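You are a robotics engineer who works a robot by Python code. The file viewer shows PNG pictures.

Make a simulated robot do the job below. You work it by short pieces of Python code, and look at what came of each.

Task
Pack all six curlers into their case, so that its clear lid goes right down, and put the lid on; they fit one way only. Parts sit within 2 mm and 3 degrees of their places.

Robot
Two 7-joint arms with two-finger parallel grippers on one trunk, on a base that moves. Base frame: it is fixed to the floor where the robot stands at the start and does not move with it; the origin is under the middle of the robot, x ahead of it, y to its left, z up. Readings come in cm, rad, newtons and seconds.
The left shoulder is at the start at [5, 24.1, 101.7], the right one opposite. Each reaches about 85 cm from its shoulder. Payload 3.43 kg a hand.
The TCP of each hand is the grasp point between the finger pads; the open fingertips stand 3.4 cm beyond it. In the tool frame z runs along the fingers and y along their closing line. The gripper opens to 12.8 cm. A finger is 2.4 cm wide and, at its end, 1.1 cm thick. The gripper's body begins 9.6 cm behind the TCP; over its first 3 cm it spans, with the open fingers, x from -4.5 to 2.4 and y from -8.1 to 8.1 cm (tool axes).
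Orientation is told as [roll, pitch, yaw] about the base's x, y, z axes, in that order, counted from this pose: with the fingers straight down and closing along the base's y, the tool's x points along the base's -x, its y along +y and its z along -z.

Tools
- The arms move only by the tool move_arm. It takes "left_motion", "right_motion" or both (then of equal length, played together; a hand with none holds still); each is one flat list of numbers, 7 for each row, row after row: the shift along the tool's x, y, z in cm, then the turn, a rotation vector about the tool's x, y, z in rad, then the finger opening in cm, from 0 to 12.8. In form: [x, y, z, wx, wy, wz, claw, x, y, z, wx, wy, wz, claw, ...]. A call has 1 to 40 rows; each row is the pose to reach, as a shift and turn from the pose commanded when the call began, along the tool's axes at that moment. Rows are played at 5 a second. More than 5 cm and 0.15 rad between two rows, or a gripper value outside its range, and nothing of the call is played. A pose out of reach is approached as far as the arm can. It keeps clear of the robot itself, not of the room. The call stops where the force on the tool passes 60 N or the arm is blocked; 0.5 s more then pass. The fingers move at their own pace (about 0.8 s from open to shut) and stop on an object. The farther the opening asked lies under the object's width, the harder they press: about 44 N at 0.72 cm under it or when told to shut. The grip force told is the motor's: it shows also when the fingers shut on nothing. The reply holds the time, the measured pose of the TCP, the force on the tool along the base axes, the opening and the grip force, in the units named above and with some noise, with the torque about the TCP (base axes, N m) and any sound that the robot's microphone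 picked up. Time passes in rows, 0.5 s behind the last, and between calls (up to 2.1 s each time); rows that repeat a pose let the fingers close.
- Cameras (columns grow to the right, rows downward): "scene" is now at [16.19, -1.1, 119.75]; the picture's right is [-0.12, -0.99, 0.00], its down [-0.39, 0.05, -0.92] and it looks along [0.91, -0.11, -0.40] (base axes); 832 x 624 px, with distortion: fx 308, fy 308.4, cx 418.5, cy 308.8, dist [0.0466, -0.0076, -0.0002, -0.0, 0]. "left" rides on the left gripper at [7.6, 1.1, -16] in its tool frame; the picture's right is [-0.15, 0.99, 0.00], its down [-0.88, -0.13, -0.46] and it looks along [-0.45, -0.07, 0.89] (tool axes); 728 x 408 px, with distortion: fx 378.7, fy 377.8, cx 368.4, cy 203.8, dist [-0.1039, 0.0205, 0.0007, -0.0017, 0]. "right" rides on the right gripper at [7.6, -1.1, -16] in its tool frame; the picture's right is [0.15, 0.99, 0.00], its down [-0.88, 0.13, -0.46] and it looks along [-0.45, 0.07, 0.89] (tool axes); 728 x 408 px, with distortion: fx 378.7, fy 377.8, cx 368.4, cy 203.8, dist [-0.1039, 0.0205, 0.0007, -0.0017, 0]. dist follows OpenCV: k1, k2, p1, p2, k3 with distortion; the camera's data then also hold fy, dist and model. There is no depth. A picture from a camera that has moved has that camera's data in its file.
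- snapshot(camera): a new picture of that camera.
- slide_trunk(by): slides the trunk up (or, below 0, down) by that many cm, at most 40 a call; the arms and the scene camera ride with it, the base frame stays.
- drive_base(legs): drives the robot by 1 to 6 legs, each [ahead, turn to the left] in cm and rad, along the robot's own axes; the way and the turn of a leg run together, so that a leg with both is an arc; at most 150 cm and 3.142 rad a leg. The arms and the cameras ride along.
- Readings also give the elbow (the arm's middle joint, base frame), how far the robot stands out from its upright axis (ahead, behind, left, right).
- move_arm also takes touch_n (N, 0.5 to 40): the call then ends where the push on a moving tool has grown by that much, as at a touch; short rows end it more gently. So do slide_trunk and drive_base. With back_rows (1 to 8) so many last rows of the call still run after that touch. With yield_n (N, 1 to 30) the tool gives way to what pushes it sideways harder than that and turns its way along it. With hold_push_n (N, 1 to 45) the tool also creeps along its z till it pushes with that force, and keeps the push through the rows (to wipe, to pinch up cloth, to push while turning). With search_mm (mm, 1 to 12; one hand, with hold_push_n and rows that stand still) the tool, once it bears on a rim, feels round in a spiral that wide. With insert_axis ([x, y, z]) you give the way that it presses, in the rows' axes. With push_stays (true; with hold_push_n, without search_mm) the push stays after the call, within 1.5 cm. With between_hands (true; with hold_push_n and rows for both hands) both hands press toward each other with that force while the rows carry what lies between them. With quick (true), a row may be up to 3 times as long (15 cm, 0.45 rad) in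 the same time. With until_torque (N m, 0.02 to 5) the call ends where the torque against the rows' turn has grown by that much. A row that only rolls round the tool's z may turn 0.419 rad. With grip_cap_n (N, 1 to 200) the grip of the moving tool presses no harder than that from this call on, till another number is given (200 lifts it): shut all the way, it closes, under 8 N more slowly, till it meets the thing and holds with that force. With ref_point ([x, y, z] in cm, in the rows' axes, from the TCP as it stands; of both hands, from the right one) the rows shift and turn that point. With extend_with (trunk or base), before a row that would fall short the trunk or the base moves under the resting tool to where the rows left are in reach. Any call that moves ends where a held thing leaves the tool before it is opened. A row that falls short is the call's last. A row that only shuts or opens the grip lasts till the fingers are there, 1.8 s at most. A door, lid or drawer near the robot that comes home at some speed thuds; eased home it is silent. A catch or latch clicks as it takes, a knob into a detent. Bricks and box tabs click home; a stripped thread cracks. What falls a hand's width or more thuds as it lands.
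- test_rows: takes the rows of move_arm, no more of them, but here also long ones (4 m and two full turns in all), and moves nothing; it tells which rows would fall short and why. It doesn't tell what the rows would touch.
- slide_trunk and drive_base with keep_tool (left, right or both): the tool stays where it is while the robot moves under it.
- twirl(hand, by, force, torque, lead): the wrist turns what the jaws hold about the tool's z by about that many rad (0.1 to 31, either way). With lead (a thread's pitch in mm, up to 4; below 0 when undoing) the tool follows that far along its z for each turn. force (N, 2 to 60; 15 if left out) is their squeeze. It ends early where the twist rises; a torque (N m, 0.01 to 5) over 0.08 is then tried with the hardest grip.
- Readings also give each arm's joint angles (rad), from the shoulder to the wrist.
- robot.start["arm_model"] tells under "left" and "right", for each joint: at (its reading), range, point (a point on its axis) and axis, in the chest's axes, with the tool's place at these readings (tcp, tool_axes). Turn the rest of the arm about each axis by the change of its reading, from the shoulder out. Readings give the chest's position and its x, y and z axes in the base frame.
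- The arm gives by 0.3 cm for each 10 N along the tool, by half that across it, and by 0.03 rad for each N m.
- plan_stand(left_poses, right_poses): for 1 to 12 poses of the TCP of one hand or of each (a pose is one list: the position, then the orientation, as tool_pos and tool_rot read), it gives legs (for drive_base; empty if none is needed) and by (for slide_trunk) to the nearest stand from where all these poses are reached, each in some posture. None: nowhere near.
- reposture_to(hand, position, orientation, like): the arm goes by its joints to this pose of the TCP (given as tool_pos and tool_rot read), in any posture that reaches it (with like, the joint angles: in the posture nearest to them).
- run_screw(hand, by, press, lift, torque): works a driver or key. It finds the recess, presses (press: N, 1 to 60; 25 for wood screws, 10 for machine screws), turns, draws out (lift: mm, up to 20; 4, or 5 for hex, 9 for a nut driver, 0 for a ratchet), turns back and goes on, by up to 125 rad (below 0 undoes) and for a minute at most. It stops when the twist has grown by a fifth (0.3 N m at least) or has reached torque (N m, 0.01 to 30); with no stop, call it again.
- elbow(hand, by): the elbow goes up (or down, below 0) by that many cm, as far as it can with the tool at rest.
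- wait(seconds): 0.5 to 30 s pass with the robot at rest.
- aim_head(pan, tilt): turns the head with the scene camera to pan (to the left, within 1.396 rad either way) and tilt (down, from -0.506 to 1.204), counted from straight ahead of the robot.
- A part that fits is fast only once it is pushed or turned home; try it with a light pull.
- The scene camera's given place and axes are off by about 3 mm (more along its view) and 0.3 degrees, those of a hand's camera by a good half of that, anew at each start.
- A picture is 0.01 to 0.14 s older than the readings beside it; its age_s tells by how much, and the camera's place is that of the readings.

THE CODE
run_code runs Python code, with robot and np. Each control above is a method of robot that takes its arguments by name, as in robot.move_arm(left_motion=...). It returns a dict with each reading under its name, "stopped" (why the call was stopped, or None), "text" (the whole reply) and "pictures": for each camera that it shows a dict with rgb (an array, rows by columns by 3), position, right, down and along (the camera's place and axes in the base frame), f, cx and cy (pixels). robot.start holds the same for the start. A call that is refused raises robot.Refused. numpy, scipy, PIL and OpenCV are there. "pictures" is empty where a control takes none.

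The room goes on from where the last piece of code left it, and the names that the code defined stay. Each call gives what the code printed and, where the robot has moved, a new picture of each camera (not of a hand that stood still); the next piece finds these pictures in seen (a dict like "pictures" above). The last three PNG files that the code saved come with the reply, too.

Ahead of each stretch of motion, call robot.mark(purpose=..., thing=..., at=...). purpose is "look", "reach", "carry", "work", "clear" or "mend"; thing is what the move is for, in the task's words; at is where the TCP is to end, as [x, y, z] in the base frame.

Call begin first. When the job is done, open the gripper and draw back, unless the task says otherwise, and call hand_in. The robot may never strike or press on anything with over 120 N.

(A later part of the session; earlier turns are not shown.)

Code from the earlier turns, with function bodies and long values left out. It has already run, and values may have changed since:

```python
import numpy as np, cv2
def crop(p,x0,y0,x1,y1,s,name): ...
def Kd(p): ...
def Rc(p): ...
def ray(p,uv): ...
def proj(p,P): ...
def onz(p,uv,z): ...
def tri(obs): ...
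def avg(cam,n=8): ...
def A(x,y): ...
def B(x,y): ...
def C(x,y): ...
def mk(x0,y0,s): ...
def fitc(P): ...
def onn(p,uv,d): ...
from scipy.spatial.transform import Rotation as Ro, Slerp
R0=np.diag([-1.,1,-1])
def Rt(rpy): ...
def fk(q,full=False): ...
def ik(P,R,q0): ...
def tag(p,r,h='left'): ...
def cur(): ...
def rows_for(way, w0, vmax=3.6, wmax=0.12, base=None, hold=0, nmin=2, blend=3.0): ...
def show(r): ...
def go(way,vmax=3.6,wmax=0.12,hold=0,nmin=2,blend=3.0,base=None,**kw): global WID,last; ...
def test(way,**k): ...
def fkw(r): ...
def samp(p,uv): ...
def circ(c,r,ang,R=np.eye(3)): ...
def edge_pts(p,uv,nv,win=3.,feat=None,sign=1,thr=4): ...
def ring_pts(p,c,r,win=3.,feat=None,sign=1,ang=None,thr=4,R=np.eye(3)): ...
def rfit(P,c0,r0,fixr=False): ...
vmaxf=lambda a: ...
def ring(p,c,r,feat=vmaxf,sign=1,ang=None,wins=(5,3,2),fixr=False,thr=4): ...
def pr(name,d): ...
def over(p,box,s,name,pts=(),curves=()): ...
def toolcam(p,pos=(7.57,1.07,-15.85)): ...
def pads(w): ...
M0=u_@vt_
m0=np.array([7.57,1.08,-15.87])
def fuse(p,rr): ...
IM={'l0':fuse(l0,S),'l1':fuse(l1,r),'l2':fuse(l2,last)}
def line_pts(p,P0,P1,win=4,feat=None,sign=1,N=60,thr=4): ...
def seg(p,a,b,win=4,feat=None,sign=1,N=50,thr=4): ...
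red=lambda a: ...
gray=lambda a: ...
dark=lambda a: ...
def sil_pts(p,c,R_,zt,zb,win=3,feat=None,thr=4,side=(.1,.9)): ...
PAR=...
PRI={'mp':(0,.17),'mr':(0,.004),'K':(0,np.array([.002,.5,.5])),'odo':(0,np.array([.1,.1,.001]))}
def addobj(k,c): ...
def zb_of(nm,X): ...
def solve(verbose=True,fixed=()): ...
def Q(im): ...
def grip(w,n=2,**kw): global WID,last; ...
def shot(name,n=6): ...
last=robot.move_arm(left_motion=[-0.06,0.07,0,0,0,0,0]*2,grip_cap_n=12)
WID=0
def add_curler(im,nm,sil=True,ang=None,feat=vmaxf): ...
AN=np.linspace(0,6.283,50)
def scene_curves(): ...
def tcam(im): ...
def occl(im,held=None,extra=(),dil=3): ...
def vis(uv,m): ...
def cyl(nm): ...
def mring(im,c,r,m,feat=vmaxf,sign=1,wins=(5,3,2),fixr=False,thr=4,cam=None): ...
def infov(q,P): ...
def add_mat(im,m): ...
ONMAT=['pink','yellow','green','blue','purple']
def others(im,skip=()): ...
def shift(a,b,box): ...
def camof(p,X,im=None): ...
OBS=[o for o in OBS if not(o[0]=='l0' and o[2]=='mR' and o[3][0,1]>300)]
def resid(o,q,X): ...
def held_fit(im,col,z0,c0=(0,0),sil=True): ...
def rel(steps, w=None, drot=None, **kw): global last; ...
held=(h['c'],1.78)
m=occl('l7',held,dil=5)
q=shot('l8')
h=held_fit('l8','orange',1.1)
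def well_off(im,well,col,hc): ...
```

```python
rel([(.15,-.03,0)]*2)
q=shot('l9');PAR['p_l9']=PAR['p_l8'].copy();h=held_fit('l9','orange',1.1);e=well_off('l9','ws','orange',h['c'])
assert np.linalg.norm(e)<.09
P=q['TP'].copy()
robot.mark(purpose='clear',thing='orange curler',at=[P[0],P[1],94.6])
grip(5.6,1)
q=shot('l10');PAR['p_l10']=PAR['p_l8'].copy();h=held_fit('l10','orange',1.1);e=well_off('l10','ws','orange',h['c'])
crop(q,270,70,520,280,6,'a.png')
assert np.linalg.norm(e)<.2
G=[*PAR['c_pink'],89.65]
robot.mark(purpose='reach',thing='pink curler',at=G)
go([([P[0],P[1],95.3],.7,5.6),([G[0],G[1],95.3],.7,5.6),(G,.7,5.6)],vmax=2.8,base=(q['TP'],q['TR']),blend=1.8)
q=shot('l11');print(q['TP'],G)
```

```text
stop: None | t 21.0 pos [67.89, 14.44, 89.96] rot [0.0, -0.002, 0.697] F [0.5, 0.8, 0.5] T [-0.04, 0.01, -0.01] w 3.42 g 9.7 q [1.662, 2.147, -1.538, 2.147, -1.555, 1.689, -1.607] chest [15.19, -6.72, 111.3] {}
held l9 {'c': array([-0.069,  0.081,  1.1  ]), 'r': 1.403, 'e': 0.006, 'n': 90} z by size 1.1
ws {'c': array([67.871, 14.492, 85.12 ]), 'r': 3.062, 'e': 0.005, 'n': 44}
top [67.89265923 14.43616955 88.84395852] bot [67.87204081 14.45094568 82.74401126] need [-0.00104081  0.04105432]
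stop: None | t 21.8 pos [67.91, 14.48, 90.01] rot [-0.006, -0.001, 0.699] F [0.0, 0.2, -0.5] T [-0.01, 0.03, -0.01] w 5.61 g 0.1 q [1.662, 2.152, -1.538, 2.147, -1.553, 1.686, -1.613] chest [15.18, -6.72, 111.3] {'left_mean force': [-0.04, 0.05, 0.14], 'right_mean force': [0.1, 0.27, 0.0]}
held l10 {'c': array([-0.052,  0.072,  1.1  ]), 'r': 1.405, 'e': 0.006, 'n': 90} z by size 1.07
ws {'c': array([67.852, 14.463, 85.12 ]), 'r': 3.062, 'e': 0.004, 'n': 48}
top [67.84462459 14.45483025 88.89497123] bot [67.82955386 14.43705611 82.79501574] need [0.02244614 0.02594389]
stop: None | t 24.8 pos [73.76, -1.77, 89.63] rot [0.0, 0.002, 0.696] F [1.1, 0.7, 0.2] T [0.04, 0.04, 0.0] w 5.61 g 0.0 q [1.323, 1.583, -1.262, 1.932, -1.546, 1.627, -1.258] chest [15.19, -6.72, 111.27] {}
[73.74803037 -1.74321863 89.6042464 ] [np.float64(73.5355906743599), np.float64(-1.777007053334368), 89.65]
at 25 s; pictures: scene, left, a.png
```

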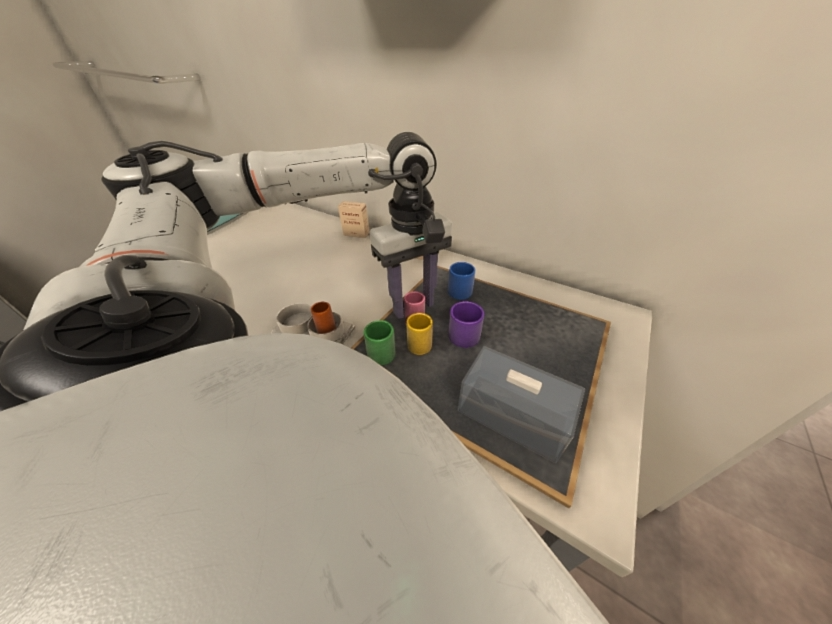

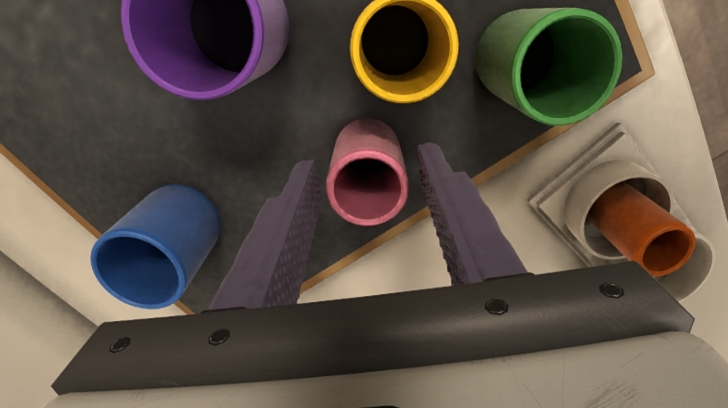

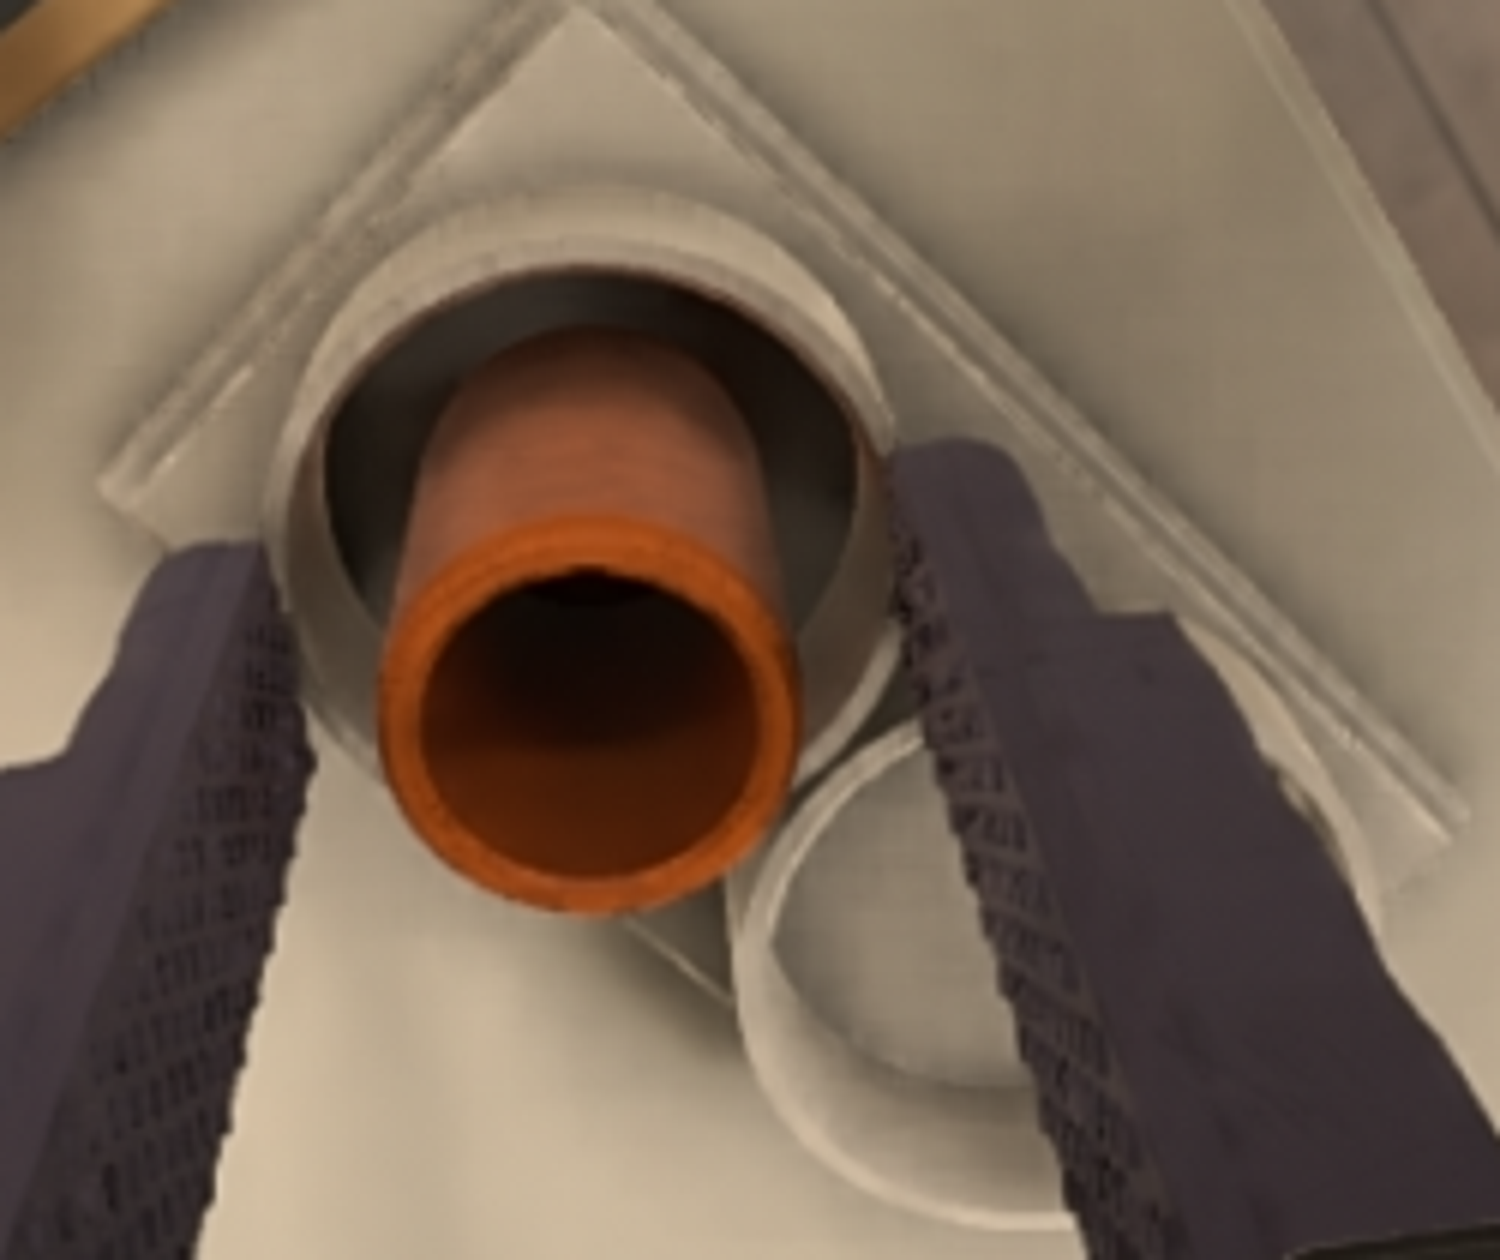

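```python
def fuse(p,rr):
    Rcam=Rc(p)@M0.T;pf,Rf=fkw(rr);Rr=Rt(rr['left_tool_rot'])
    R=Ro.from_matrix(np.array([Rcam,Rr,Rf])).mean(weights=[1,1,.1]).as_matrix()
    pc=p['position']-R@m0
    p['tp']=(pc+np.array(rr['left_tool_pos'])+.4*pf)/2.4;p['tR']=R;p['rr']={k:v for k,v in rr.items() if k!='pictures'};p['raw']={k:p[k] for k in('position','right','down','along','f','fy','cx','cy')}
    return p
ARCH={}
def drop(*names):
    global OBS
    for k in names:
        if k in IM: ARCH[k]=IM.pop(k)
        PAR.pop('p_'+k,None);PRI.pop('p_'+k,None);OBS=[o for o in OBS if o[0]!=k]
drop('l8','l9')
PAR['zf']=np.array([PAR['zm'][0]+.15]);addobj('orange@',PAR['c_ws']);PLACED=['orange@']
def add_ring(im,nm,held=None,minpts=40,wins=(6,3,2)):
    q=Q(im);col=nm.split('@')[0];c=[*PAR['c_'+nm],zb_of(nm,PAR)+PAR['H'][0]];r_=PAR['r_'+col][0]
    if not infov(q,circ(c,r_,AN)).mean()>.5: return
    try: d=mring(im,c,r_,occl(im,held),wins=wins)
    except Exception as ex: print(nm,'none');return
    pr(nm,d)
    if d['n']>=minpts and d['e']<.025 and abs(d['r']-r_)<.06: OBS.append((im,'in',nm,d['uv']))
    return d
def add_well(im,k,held=None,use=True):
    q=Q(im);m=occl(im,held,others(im),dil=4)
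    try: d=mring(im,[*PAR['c_'+k],PAR['zw'][0]],PAR['r_'+k][0],m,gray,0,thr=1,fixr=True,wins=(4,3,2))
    except Exception as ex: print(k,'none');return
    pr(k,d)
    if use and d['n']>=30 and d['e']<.025: OBS.append((im,'well',k,d['uv']))
    return d
for k in ONMAT+PLACED: add_ring('l11',k)
add_ring('l10','orange@');add_well('l10','ws');add_well('l10','wb');add_ring('l10','pink');add_mat('l10',occl('l10',None,others('l10')))
add_well('l11','ws');add_mat('l11',occl('l11',None,others('l11')))
for im in IM: PRI['p_'+im]=(0,np.array([.07]*3+[.003]*3))
solve()
for im in IM:
    p=IM[im];print(im,np.round(Ro.from_matrix(Rc(p['raw'])@M0.T@R0).as_euler('xyz'),4),p['rr']['left_tool_rot'],np.round(Ro.from_matrix(fkw(p['rr'])[1]@R0).as_euler('xyz'),4),'BA',np.round(Ro.from_matrix(Q(im)['TR']@R0).as_euler('xyz'),4))
over(Q('l11'),(0,0,728,408),2.2,'a.png',[o[3] for o in OBS if o[0]=='l11'])
q=Q('l11');print(q['TR'].T@(np.r_[PAR['c_pink'],PAR['zm']+PAR['H']]-q['TP']))
```

```text
pink {'c': array([73.599, -1.795, 88.716]), 'r': 1.645, 'e': 0.006, 'n': 120}
yellow {'c': array([67.269, -3.838, 88.716]), 'r': 1.893, 'e': 0.004, 'n': 110}
green {'c': array([64.06 ,  2.66 , 88.716]), 'r': 2.143, 'e': 0.004, 'n': 120}
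blue {'c': array([ 84.823, -10.261,  88.716]), 'r': 2.389, 'e': 0.007, 'n': 120}
purple {'c': array([ 71.093, -11.934,  88.716]), 'r': 2.646, 'e': 0.004, 'n': 75}
orange@ {'c': array([67.904, 14.58 , 88.866]), 'r': 1.387, 'e': 0.008, 'n': 93}
orange@ {'c': array([67.856, 14.461, 88.866]), 'r': 1.406, 'e': 0.005, 'n': 120}
ws {'c': array([67.851, 14.465, 85.12 ]), 'r': 3.062, 'e': 0.005, 'n': 52}
wb {'c': array([69.125, 21.06 , 85.12 ]), 'r': 3.314, 'e': 0.006, 'n': 39}
pink {'c': array([73.581, -1.868, 88.716]), 'r': 1.641, 'e': 0.009, 'n': 90}
mL 50 -0.59
mB 26 2.39
ws {'c': array([67.925, 14.554, 85.12 ]), 'r': 3.062, 'e': 0.015, 'n': 57}
mF 40 0.52
mL 24 -0.17
mB 22 -0.48
cost 138.4
mp [ 0.1369  0.1648 -0.0107] +- [0.0823 0.0813 0.1617]
mr [-0.0043  0.0051 -0.0026] +- [0.0011 0.0014 0.002 ]
K [ 0.0015  0.1909 -0.0179] +- [0.0015 0.3978 0.4463]
ma [-0.3862] +- [0.0019]
zm [82.5784] +- [0.1764]
H [6.1232] +- [0.0544]
wall [0.3928] +- [0.0065]
fa [-0.3831] +- [0.002]
mR [-6.5829] +- [0.1119]
mL [31.8119] +- [0.1169]
mB [88.5822] +- [0.0954]
mF [52.1256] +- [0.0646]
odo [0.0076 0.0721 0.0003] +- [0.0817 0.0821 0.0009]
c_orange [ 84.6714 -20.8083] +- [0.0943 0.0963]
r_orange [1.3965] +- [0.0047]
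c_blue [ 84.889  -10.1801] +- [0.093  0.0965]
r_blue [2.406] +- [0.0064]
p_l0 [ 0.0037  0.0353  0.0401 -0.0025  0.0004 -0.0007] +- 
p_l1 [ 0.0094 -0.0198  0.0222  0.0004 -0.0002  0.0009] +- 
p_l2 [-0.0267  0.0041 -0.0029 -0.0007 -0.0001 -0.    ] +- 
p_l3 [ 0.0263  0.0103 -0.0036  0.0002 -0.0018  0.    ] +- 
p_l4 [-0.0195  0.0032  0.0074  0.     -0.0012  0.0003] +- 
c_ws [67.8674 14.6176] +- [0.0861 0.0927]
c_wb [69.1629 21.2539] +- [0.0946 0.1014]
r_ws [3.0546] +- [0.0075]
r_wb [3.3123] +- [0.0083]
zw [85.1027] +- [0.1676]
c_green [64.0242  2.7273] +- [0.0737 0.0801]
r_green [2.1425] +- [0.0074]
c_yellow [67.2411 -3.7633] +- [0.0731 0.079 ]
r_yellow [1.8939] +- [0.0065]
c_pink [73.5645 -1.6957] +- [0.0798 0.0865]
r_pink [1.6457] +- [0.0051]
c_purple [ 71.0911 -11.8632] +- [0.0752 0.0799]
r_purple [2.6492] +- [0.0092]
p_l5 [ 0.0135  0.0777 -0.0727 -0.0034 -0.0069 -0.001 ] +- 
p_l6 [-0.02   -0.0046  0.0192 -0.0005  0.0071  0.0003] +- 
grid [30.2872 31.6848 42.6469] +- [0.1644 0.1748 0.0938]
zl [82.5469] +- [0.1681]
k1 [-0.0011  0.0014] +- [0.0017 0.0012]
ch [-0.0495] +- [0.0181]
p_l7 [ 0.015  -0.0865 -0.0544 -0.0005  0.0038  0.0012] +- 
p_l10 [ 0.0371 -0.028   0.0122  0.004   0.0079 -0.0005] +- 
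zf [82.7943] +- [0.1778]
c_orange@ [67.8585 14.5968] +- [0.0867 0.0937]
p_l11 [-0.0387  0.0081  0.0338 -0.0008 -0.0051  0.0006] +- 
[]
l0 [-0.0018  0.0012  0.0005] [-0.001, 0.001, 0.0] [ 0.0011  0.0012 -0.0008] BA [-0.0034  0.0015 -0.0005]
l1 [-8.000e-04  6.000e-04 -8.358e-01] [-0.001, 0.001, -0.834] [ 1.000e-04  1.700e-03 -8.354e-01] BA [-3.000e-04  1.200e-03 -8.341e-01]
l2 [0.0036 0.0002 0.0013] [0.003, 0.0, 0.0] [ 0.0023 -0.0006 -0.0001] BA [ 0.0024 -0.0002  0.0005]
l3 [-0.0015  0.0015 -0.    ] [-0.001, 0.0, 0.001] [ 0.0002  0.0005 -0.0038] BA [-0.0008 -0.0011 -0.0004]
l4 [-0.0011  0.0006 -0.0012] [-0.001, 0.0, 0.001] [-0.0005 -0.0009 -0.0011] BA [-0.0009 -0.0011 -0.    ]
l5 [0.0023 0.0007 0.5004] [0.001, -0.002, 0.498] [ 1.500e-03 -2.000e-04  4.979e-01] BA [-0.0047 -0.005   0.498 ]
l6 [ 0.0019 -0.0027  0.6988] [0.002, -0.002, 0.697] [ 0.0015 -0.0023  0.6977] BA [0.006  0.0035 0.6982]
l7 [-4.000e-04 -2.700e-03  6.985e-01] [0.0, -0.002, 0.697] [-4.000e-04 -3.700e-03  6.991e-01] BA [1.800e-03 5.000e-04 6.992e-01]
l10 [-0.0041  0.0017  0.7008] [-0.006, -0.001, 0.699] [-3.400e-03  2.000e-04  6.976e-01] BA [0.0034 0.0038 0.699 ]
l11 [-0.0008  0.0024  0.698 ] [0.0, 0.002, 0.696] [4.000e-04 3.000e-04 6.977e-01] BA [-0.0041 -0.0015  0.6978]
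[0.08715035 0.1270865  0.93579747]
at 25 s; pictures: a.png
```

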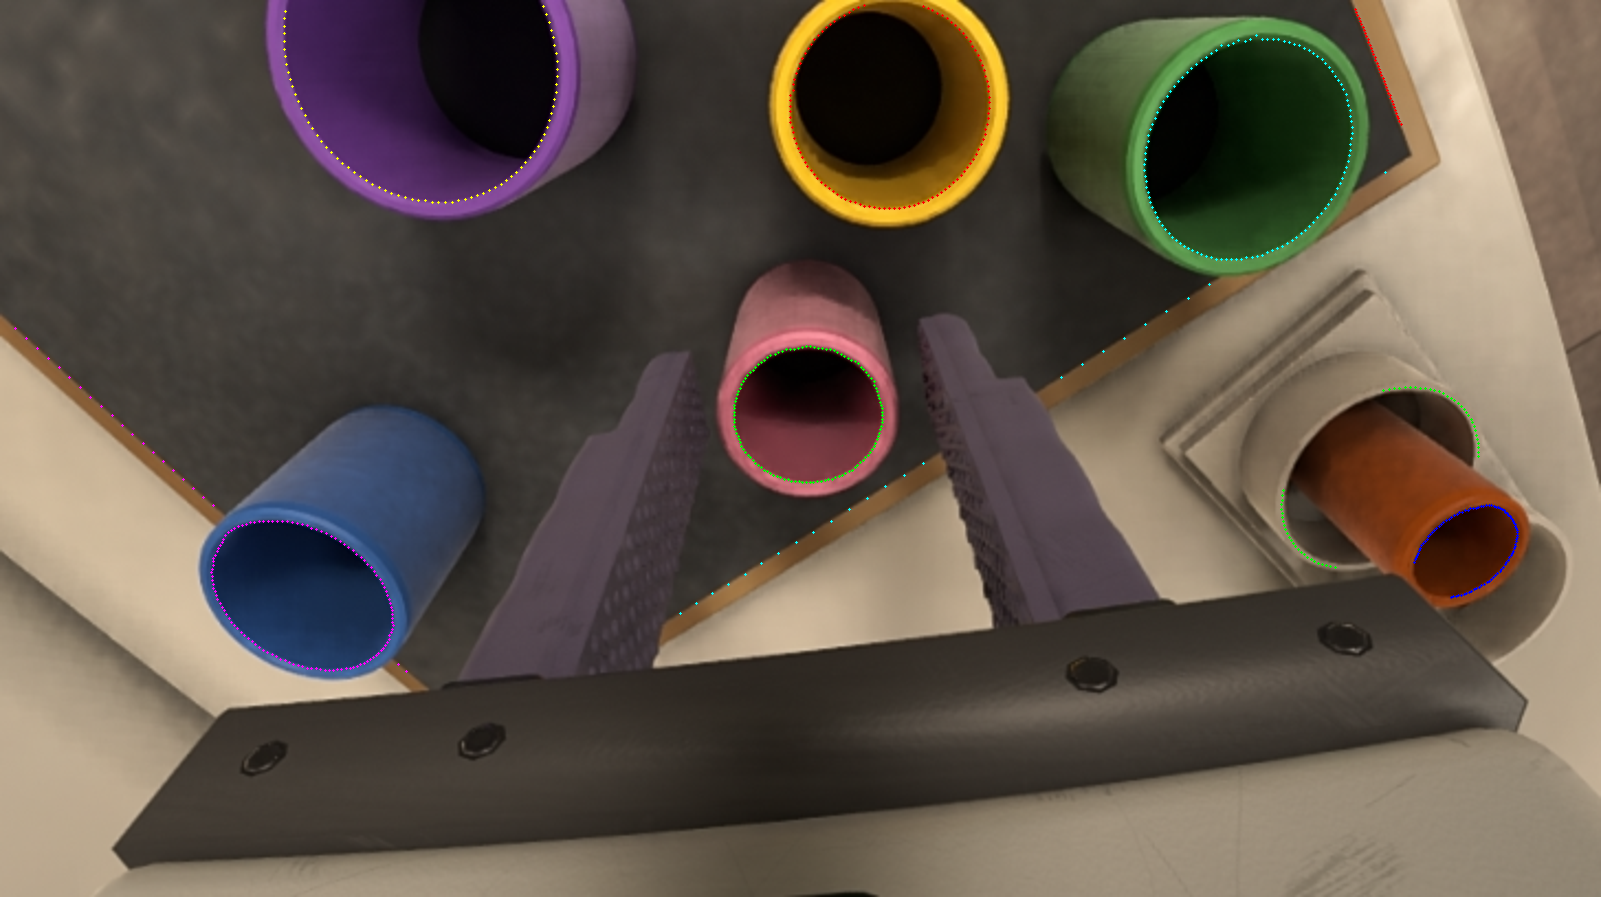

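```python
OBS=[o for o in OBS if not(o[0] in('l6','l7','l10') and o[2]=='mB')]
red=lambda a:a[...,0]-a[...,2]
for im in IM: PRI['p_'+im]=(0,np.array([.06]*3+[.0015]*3))
solve()
q=Q('l11');print(q['TR'].T@(np.r_[PAR['c_pink'],PAR['zm']+PAR['H']]-q['TP']))
held_fit('l4','orange',Q('l4')['TP'][2]-PAR['zm'][0]-PAR['H'][0]);print(PAR['c_orange@']-PAR['c_ws'])
```

```text
cost 94.8
mp [ 0.2192  0.0881 -0.0899] +- [0.0753 0.0742 0.16  ]
mr [-0.0024  0.0013 -0.0012] +- [0.0008 0.0012 0.0018]
K [-0.0008 -0.0536  0.1213] +- [0.0014 0.3872 0.4375]
ma [-0.3874] +- [0.0017]
zm [82.7686] +- [0.1729]
H [6.1016] +- [0.0529]
wall [0.3934] +- [0.0064]
fa [-0.3865] +- [0.0018]
mR [-6.6131] +- [0.0999]
mL [31.8226] +- [0.1049]
mB [88.5928] +- [0.0853]
mF [52.1459] +- [0.057]
odo [-0.0104  0.0917  0.0002] +- [0.0773 0.0785 0.0008]
c_orange [ 84.6259 -20.9117] +- [0.0849 0.0879]
r_orange [1.3963] +- [0.0046]
c_blue [ 84.8569 -10.3019] +- [0.0839 0.0881]
r_blue [2.3996] +- [0.006]
p_l0 [-0.0037  0.033   0.0007 -0.0003 -0.0008 -0.0007] +- 
p_l1 [-0.0096 -0.0105 -0.0123  0.0016 -0.0008  0.0004] +- 
p_l2 [-0.0408  0.0092 -0.0036 -0.0004  0.0009 -0.0003] +- 
p_l3 [ 0.0368  0.0123 -0.0076  0.0004  0.     -0.0004] +- 
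p_l4 [-0.008   0.0124  0.002  -0.0001  0.0004 -0.0002] +- 
c_ws [67.9249 14.5269] +- [0.0785 0.084 ]
c_wb [69.2353 21.1783] +- [0.0865 0.092 ]
r_ws [3.0582] +- [0.007]
r_wb [3.3229] +- [0.0077]
zw [85.2721] +- [0.164]
c_green [64.0781  2.6076] +- [0.0673 0.0722]
r_green [2.1427] +- [0.007]
c_yellow [67.2889 -3.8821] +- [0.0666 0.0711]
r_yellow [1.8892] +- [0.0063]
c_pink [73.6097 -1.8323] +- [0.0726 0.0785]
r_pink [1.6496] +- [0.0048]
c_purple [ 71.1136 -11.9619] +- [0.0682 0.072 ]
r_purple [2.6404] +- [0.0088]
p_l5 [ 0.0842  0.0337 -0.0659 -0.001  -0.0011 -0.0009] +- 
p_l6 [-0.0611 -0.0002  0.0729 -0.0004 -0.0007  0.001 ] +- 
grid [30.5351 31.8863 42.8319] +- [0.1472 0.1428 0.0853]
zl [82.6716] +- [0.1643]
k1 [-0.0001 -0.0001] +- [0.0016 0.0012]
ch [-0.049] +- [0.0178]
p_l7 [ 0.0052 -0.0777 -0.0098 -0.0003  0.0003  0.001 ] +- 
p_l10 [ 0.0176 -0.0016  0.0159  0.0012  0.0003 -0.0006] +- 
zf [82.959] +- [0.174]
c_orange@ [67.8951 14.5186] +- [0.0791 0.0853]
p_l11 [-0.0206 -0.0106  0.0188  0.0003 -0.0003  0.0007] +- 
[]
[0.13961777 0.01566842 0.75307027]
held l4 {'c': array([-0.029,  0.039,  0.723]), 'r': 1.403, 'e': 0.01, 'n': 90} z by size 0.74
[-0.02982434 -0.00825225]
at 25 s; pictures: none, as the robot has not moved
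```

```python
last=robot.move_arm(left_motion=[0.05,0,0,0,0,0,0]*2,grip_cap_n=20);WID=0;show(last)
q=shot('g',3);zh=Q('l11')['TP'][2]-PAR['zm'][0]-PAR['H'][0];h=held_fit('g','pink',zh);b_=(q['TP'],q['TR']);drop('g')
assert 3.7<last['left_width']<4.1
ONMAT.remove('pink')
YAW=1.377;tg=PAR['c_wb']-(Rt([0,0,YAW])@h['c'])[:2];zt_=PAR['zf'][0]+PAR['H'][0]+zh;print(tg,zt_)
robot.mark(purpose='carry',thing='pink curler',at=[*tg,zt_])
P=b_[0]
go([([P[0],P[1]+.2,97.0],.72,0),([P[0]-.6,P[1]+4,98.0],.85,0),([tg[0]+.3,tg[1]-.6,97.8],YAW-.05,0),([*tg,95],YAW,0),([*tg,zt_+.6],YAW,0)],vmax=2.8,base=b_,blend=1.8)
q=shot('l12');print(q['TP'])
h=held_fit('l12','pink',zh);held=(h['c'],2.03)
add_ring('l12','orange@',held);add_well('l12','ws',held);add_well('l12','wb',held);add_mat('l12',occl('l12',held,others('l12')))
PRI['p_l12']=(0,np.array([.06]*3+[.0015]*3));solve(False);print(PAR['p_l12'],PAR['c_orange@']-PAR['c_ws'])
zh=Q('l11')['TP'][2]-PAR['zm'][0]-PAR['H'][0];h=held_fit('l12','pink',zh);e=well_off('l12','wb','pink',h['c'])
over(Q('l12'),(220,0,540,260),5,'a.png',[o[3] for o in OBS if o[0]=='l12']+[h['uv']])
```

```text
stop: None | t 26.6 pos [73.76, -1.77, 89.61] rot [0.0, 0.002, 0.696] F [0.0, -0.6, -0.4] T [0.0, -0.03, -0.01] w 3.9 g 16.3 q [1.323, 1.583, -1.262, 1.932, -1.546, 1.627, -1.258] chest [15.19, -6.72, 111.27] {}
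held g {'c': array([0.122, 0.046, 0.753]), 'r': 1.653, 'e': 0.006, 'n': 90} z by size 0.8
[69.30393339 21.2891476 ] 89.8134186556762
stop: None | t 30.3 pos [69.1, 21.32, 90.52] rot [0.002, 0.001, 1.377] F [0.4, 0.6, 0.6] T [-0.02, 0.05, 0.02] w 3.9 g 16.9 q [1.374, 2.271, -1.412, 2.0, -1.454, 1.527, -1.19] chest [15.19, -6.71, 111.28] {}
[69.11057438 21.29778413 90.47564237]
held l12 {'c': array([0.052, 0.057, 0.753]), 'r': 1.737, 'e': 0.017, 'n': 79} z by size -0.01
orange@ {'c': array([67.76 , 14.539, 89.061]), 'r': 1.395, 'e': 0.004, 'n': 120}
ws {'c': array([67.803, 14.603, 85.272]), 'r': 3.058, 'e': 0.008, 'n': 84}
wb {'c': array([69.087, 21.262, 85.272]), 'r': 3.323, 'e': 0.008, 'n': 49}
cost 105.8
[ 0.07385552 -0.03398721  0.01104349 -0.00133179 -0.00011126 -0.0012497 ] [-0.03934481 -0.04274946]
held l12 {'c': array([0.119, 0.049, 0.745]), 'r': 1.739, 'e': 0.014, 'n': 80} z by size -0.05
wb {'c': array([69.143, 21.16 , 85.287]), 'r': 3.319, 'e': 0.005, 'n': 49}
top [69.11191935 21.15595833 89.74190398] bot [69.10066022 21.151106   83.6419163 ] need [0.04233978 0.008894  ]
at 30 s; pictures: scene, left, a.png
```

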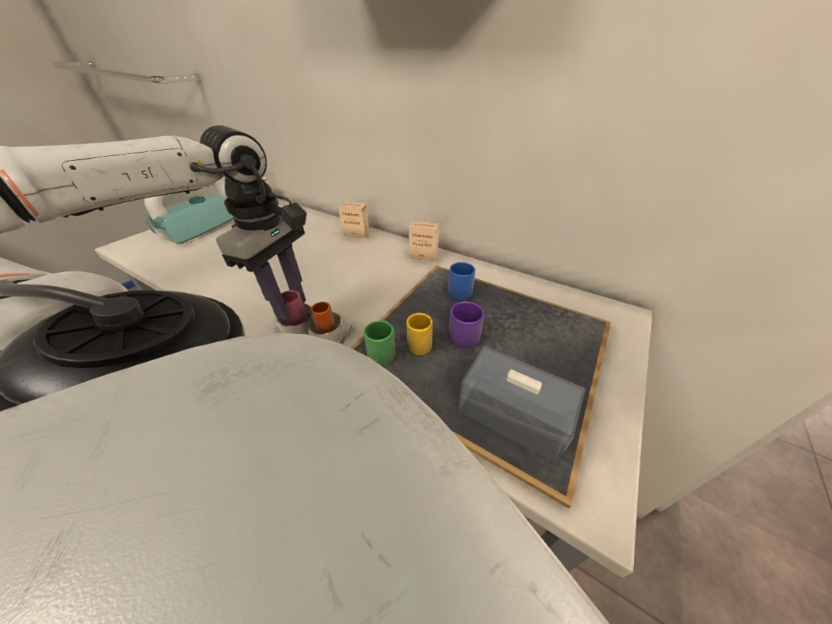

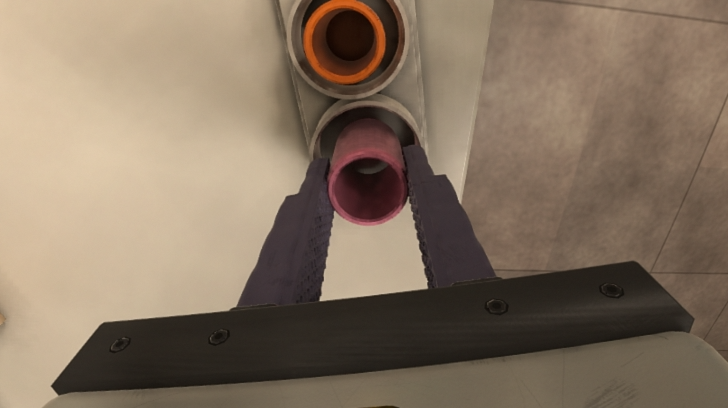

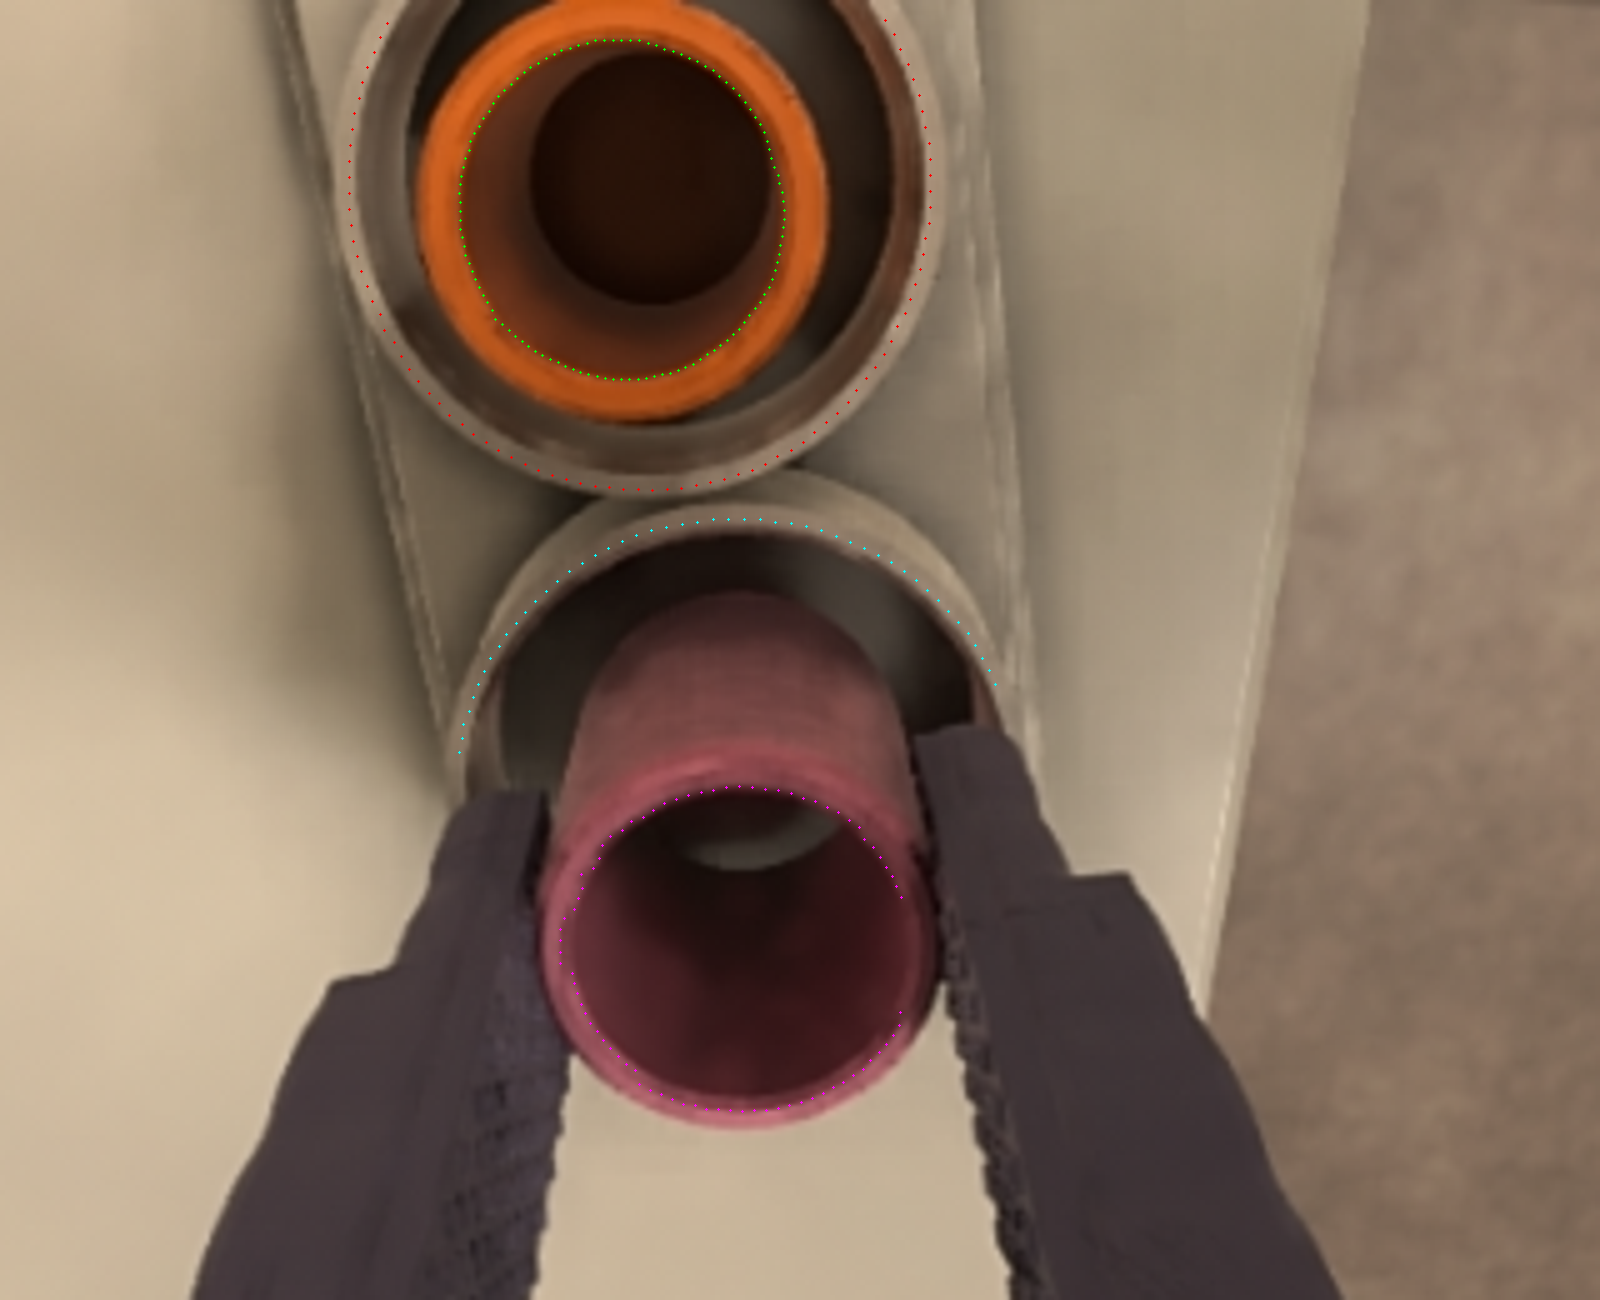

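```python
IM['g']=ARCH['g']
def held2(im,col,z0,c0):
    tc=tcam(im);ri=PAR['r_'+col][0];c=np.array([*c0[:2],z0])
    a=ring_pts(tc,c,ri,3,None,1,np.arange(-60,70,3.));b=ring_pts(tc,c,ri+.36,3,None,1,np.arange(135,230,3.));bt=ring_pts(tc,c+[0,0,6.1],ri+.35,3,None,1,np.arange(-60,70,3.))
    ca=rfit(onz(tc,a,z0),c,ri,True)[0];cb=rfit(onz(tc,b,z0),c,ri+.36,True)[0];cc=rfit(onz(tc,bt,z0+6.1),c,ri+.35,True)[0]
    print(im,'near inner',np.round(ca,3),'far outer',np.round(cb,3),'bottom',np.round(cc,3),len(a),len(b),len(bt));return a,b,bt
hg=held_fit('g','pink',zh);held2('g','pink',zh,hg['c']);pts=held2('l12','pink',zh,hg['c']);drop('g')
e=well_off('l12','wb','pink',hg['c']);print(PAR['c_wb'],PAR['mp'],PAR['mr'],PAR['zf'],PAR['zw'],PAR['zm'])
```

```text
held g {'c': array([0.19 , 0.048, 0.745]), 'r': 1.652, 'e': 0.006, 'n': 90} z by size 0.79
g near inner [0.201 0.059] far outer [0.18  0.046] bottom [0.187 0.042] 44 32 44
l12 near inner [0.221 0.047] far outer [0.188 0.04 ] bottom [0.188 0.038] 44 32 44
wb {'c': array([69.143, 21.16 , 85.287]), 'r': 3.319, 'e': 0.005, 'n': 49}
top [69.09913907 21.08611093 89.74198313] bot [69.08787994 21.08125861 83.64199545] need [0.05512006 0.07874139]
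[69.15560276 21.14760666] [ 0.27505821  0.08314702 -0.09034746] [-0.00246852  0.00133517 -0.00162525] [83.00674245] [85.28652996] [82.782927]
at 30 s; pictures: none, as the robot has not moved
```

```python
rel([(.06,.075,-z) for z in [.2,.38,.5,.58,.64,.70,.76,.82]],touch_n=1.8)
q=shot('t');print(q['TP']);held2('t','pink',zh,hg['c']);e=well_off('t','wb','pink',hg['c']);b_=(q['TP'],q['TR']);drop('t')
```

```text
stop: stopped in row 8 (left hand): the force on the tool changed by as much as was asked; the commanded pose now lies on the row's line, as far along as the tool got | t 32.3 pos [69.12, 21.33, 89.78] rot [0.002, -0.001, 1.377] F [-0.1, -1.0, 0.2] T [0.0, 0.03, 0.0] w 3.9 g 17.7 q [1.372, 2.271, -1.435, 2.002, -1.461, 1.506, -1.192] chest [15.18, -6.72, 111.28] {}
[69.13409916 21.31412064 89.72331156]
t near inner [0.215 0.037] far outer [0.187 0.04 ] bottom [0.118 0.109] 44 32 42
wb {'c': array([69.096, 21.171, 85.287]), 'r': 3.319, 'e': 0.009, 'n': 47}
top [69.04857689 21.13825227 88.97820401] bot [69.03378944 21.14905707 82.8782315 ] need [0.06221056 0.02194293]
at 32 s; pictures: scene, left
```

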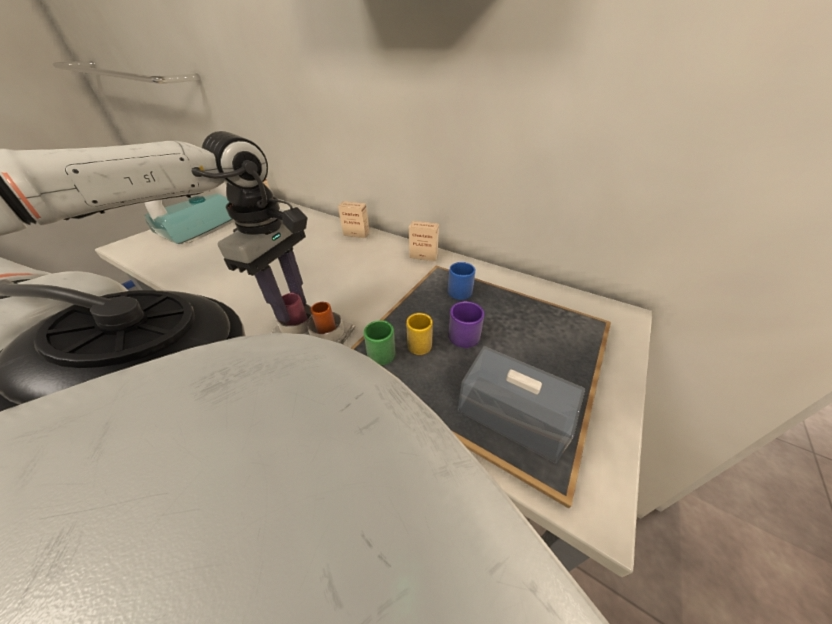

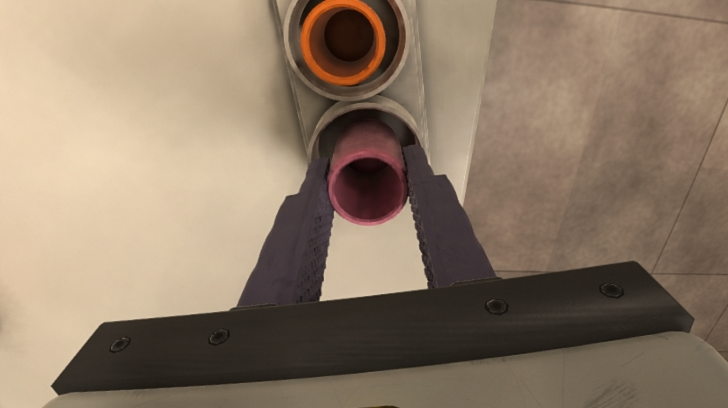

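```python
def newpri():
    for im in IM: PRI.setdefault('p_'+im,(0,np.array([.06]*3+[.0015]*3)))
def release_and_reach(col,well,nxt,w,im_rel,im_g,yaw=YAW,zg=89.75):
    global b_
    P=b_[0];robot.mark(purpose='clear',thing=col+' curler',at=[P[0],P[1],95.3])
    grip(w,1);q=shot(im_rel);addobj(col+'@',PAR['c_'+well]);PLACED.append(col+'@')
    G=[*PAR['c_'+nxt],zg];robot.mark(purpose='reach',thing=nxt+' curler',at=G);P=(q['TP']+b_[0])/2
    go([([P[0],P[1],95.5],YAW,w),([G[0],G[1],95.5],yaw,w),(G,yaw,w)],vmax=2.8,base=(P,q['TR']),blend=1.8)
    q=shot(im_g);print(q['TP'],G)
release_and_reach('pink','wb','green',6.6,'l13','l14')
for k in PLACED: add_ring('l13',k)
add_well('l13','ws');add_well('l13','wb')
for k in ONMAT: add_ring('l14',k)
add_mat('l14',occl('l14',None,others('l14')));newpri();solve(False)
print(PAR['c_orange@']-PAR['c_ws'],PAR['c_pink@']-PAR['c_wb'])
zh=Q('l14')['TP'][2]-PAR['zm'][0]-PAR['H'][0];h=held_fit('l14','green',zh)
over(Q('l13'),(220,0,540,260),5,'a.png',[o[3] for o in OBS if o[0]=='l13'])
```

```text
stop: None | t 33.0 pos [69.11, 21.33, 89.78] rot [0.002, -0.001, 1.377] F [-0.4, 0.4, 0.2] T [0.0, 0.01, -0.02] w 6.58 g 0.1 q [1.372, 2.271, -1.433, 2.002, -1.461, 1.506, -1.192] chest [15.18, -6.72, 111.28] {'left_mean force': [-0.06, -0.13, 0.13], 'right_mean force': [0.05, -0.03, -0.23]}
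stop: None | t 36.2 pos [64.07, 2.61, 89.89] rot [0.0, -0.001, 1.378] F [-0.4, -0.4, 0.0] T [0.0, -0.02, -0.01] w 6.58 g 0.0 q [1.161, 1.887, -1.154, 2.33, -1.463, 1.506, -0.463] chest [15.19, -6.72, 111.27] {}
[64.05127163  2.62301969 89.77666302] [np.float64(64.01473121619168), np.float64(2.5857294213461373), 89.75]
orange@ {'c': array([67.782, 14.448, 89.105]), 'r': 1.38, 'e': 0.004, 'n': 120}
pink@ {'c': array([69.027, 21.104, 89.105]), 'r': 1.634, 'e': 0.005, 'n': 120}
ws {'c': array([67.851, 14.491, 85.287]), 'r': 3.057, 'e': 0.013, 'n': 84}
wb {'c': array([69.099, 21.166, 85.287]), 'r': 3.319, 'e': 0.011, 'n': 58}
yellow {'c': array([67.172, -3.944, 88.881]), 'r': 1.89, 'e': 0.004, 'n': 120}
green {'c': array([63.955,  2.533, 88.881]), 'r': 2.148, 'e': 0.01, 'n': 120}
mF 32 -0.28
mL 31 -0.57
cost 129.3
[-0.04644914 -0.04657033] [-0.08326539 -0.03157056]
held l14 {'c': array([0.109, 0.051, 0.906]), 'r': 2.149, 'e': 0.01, 'n': 90} z by size 0.94
at 36 s; pictures: scene, left, a.png
```

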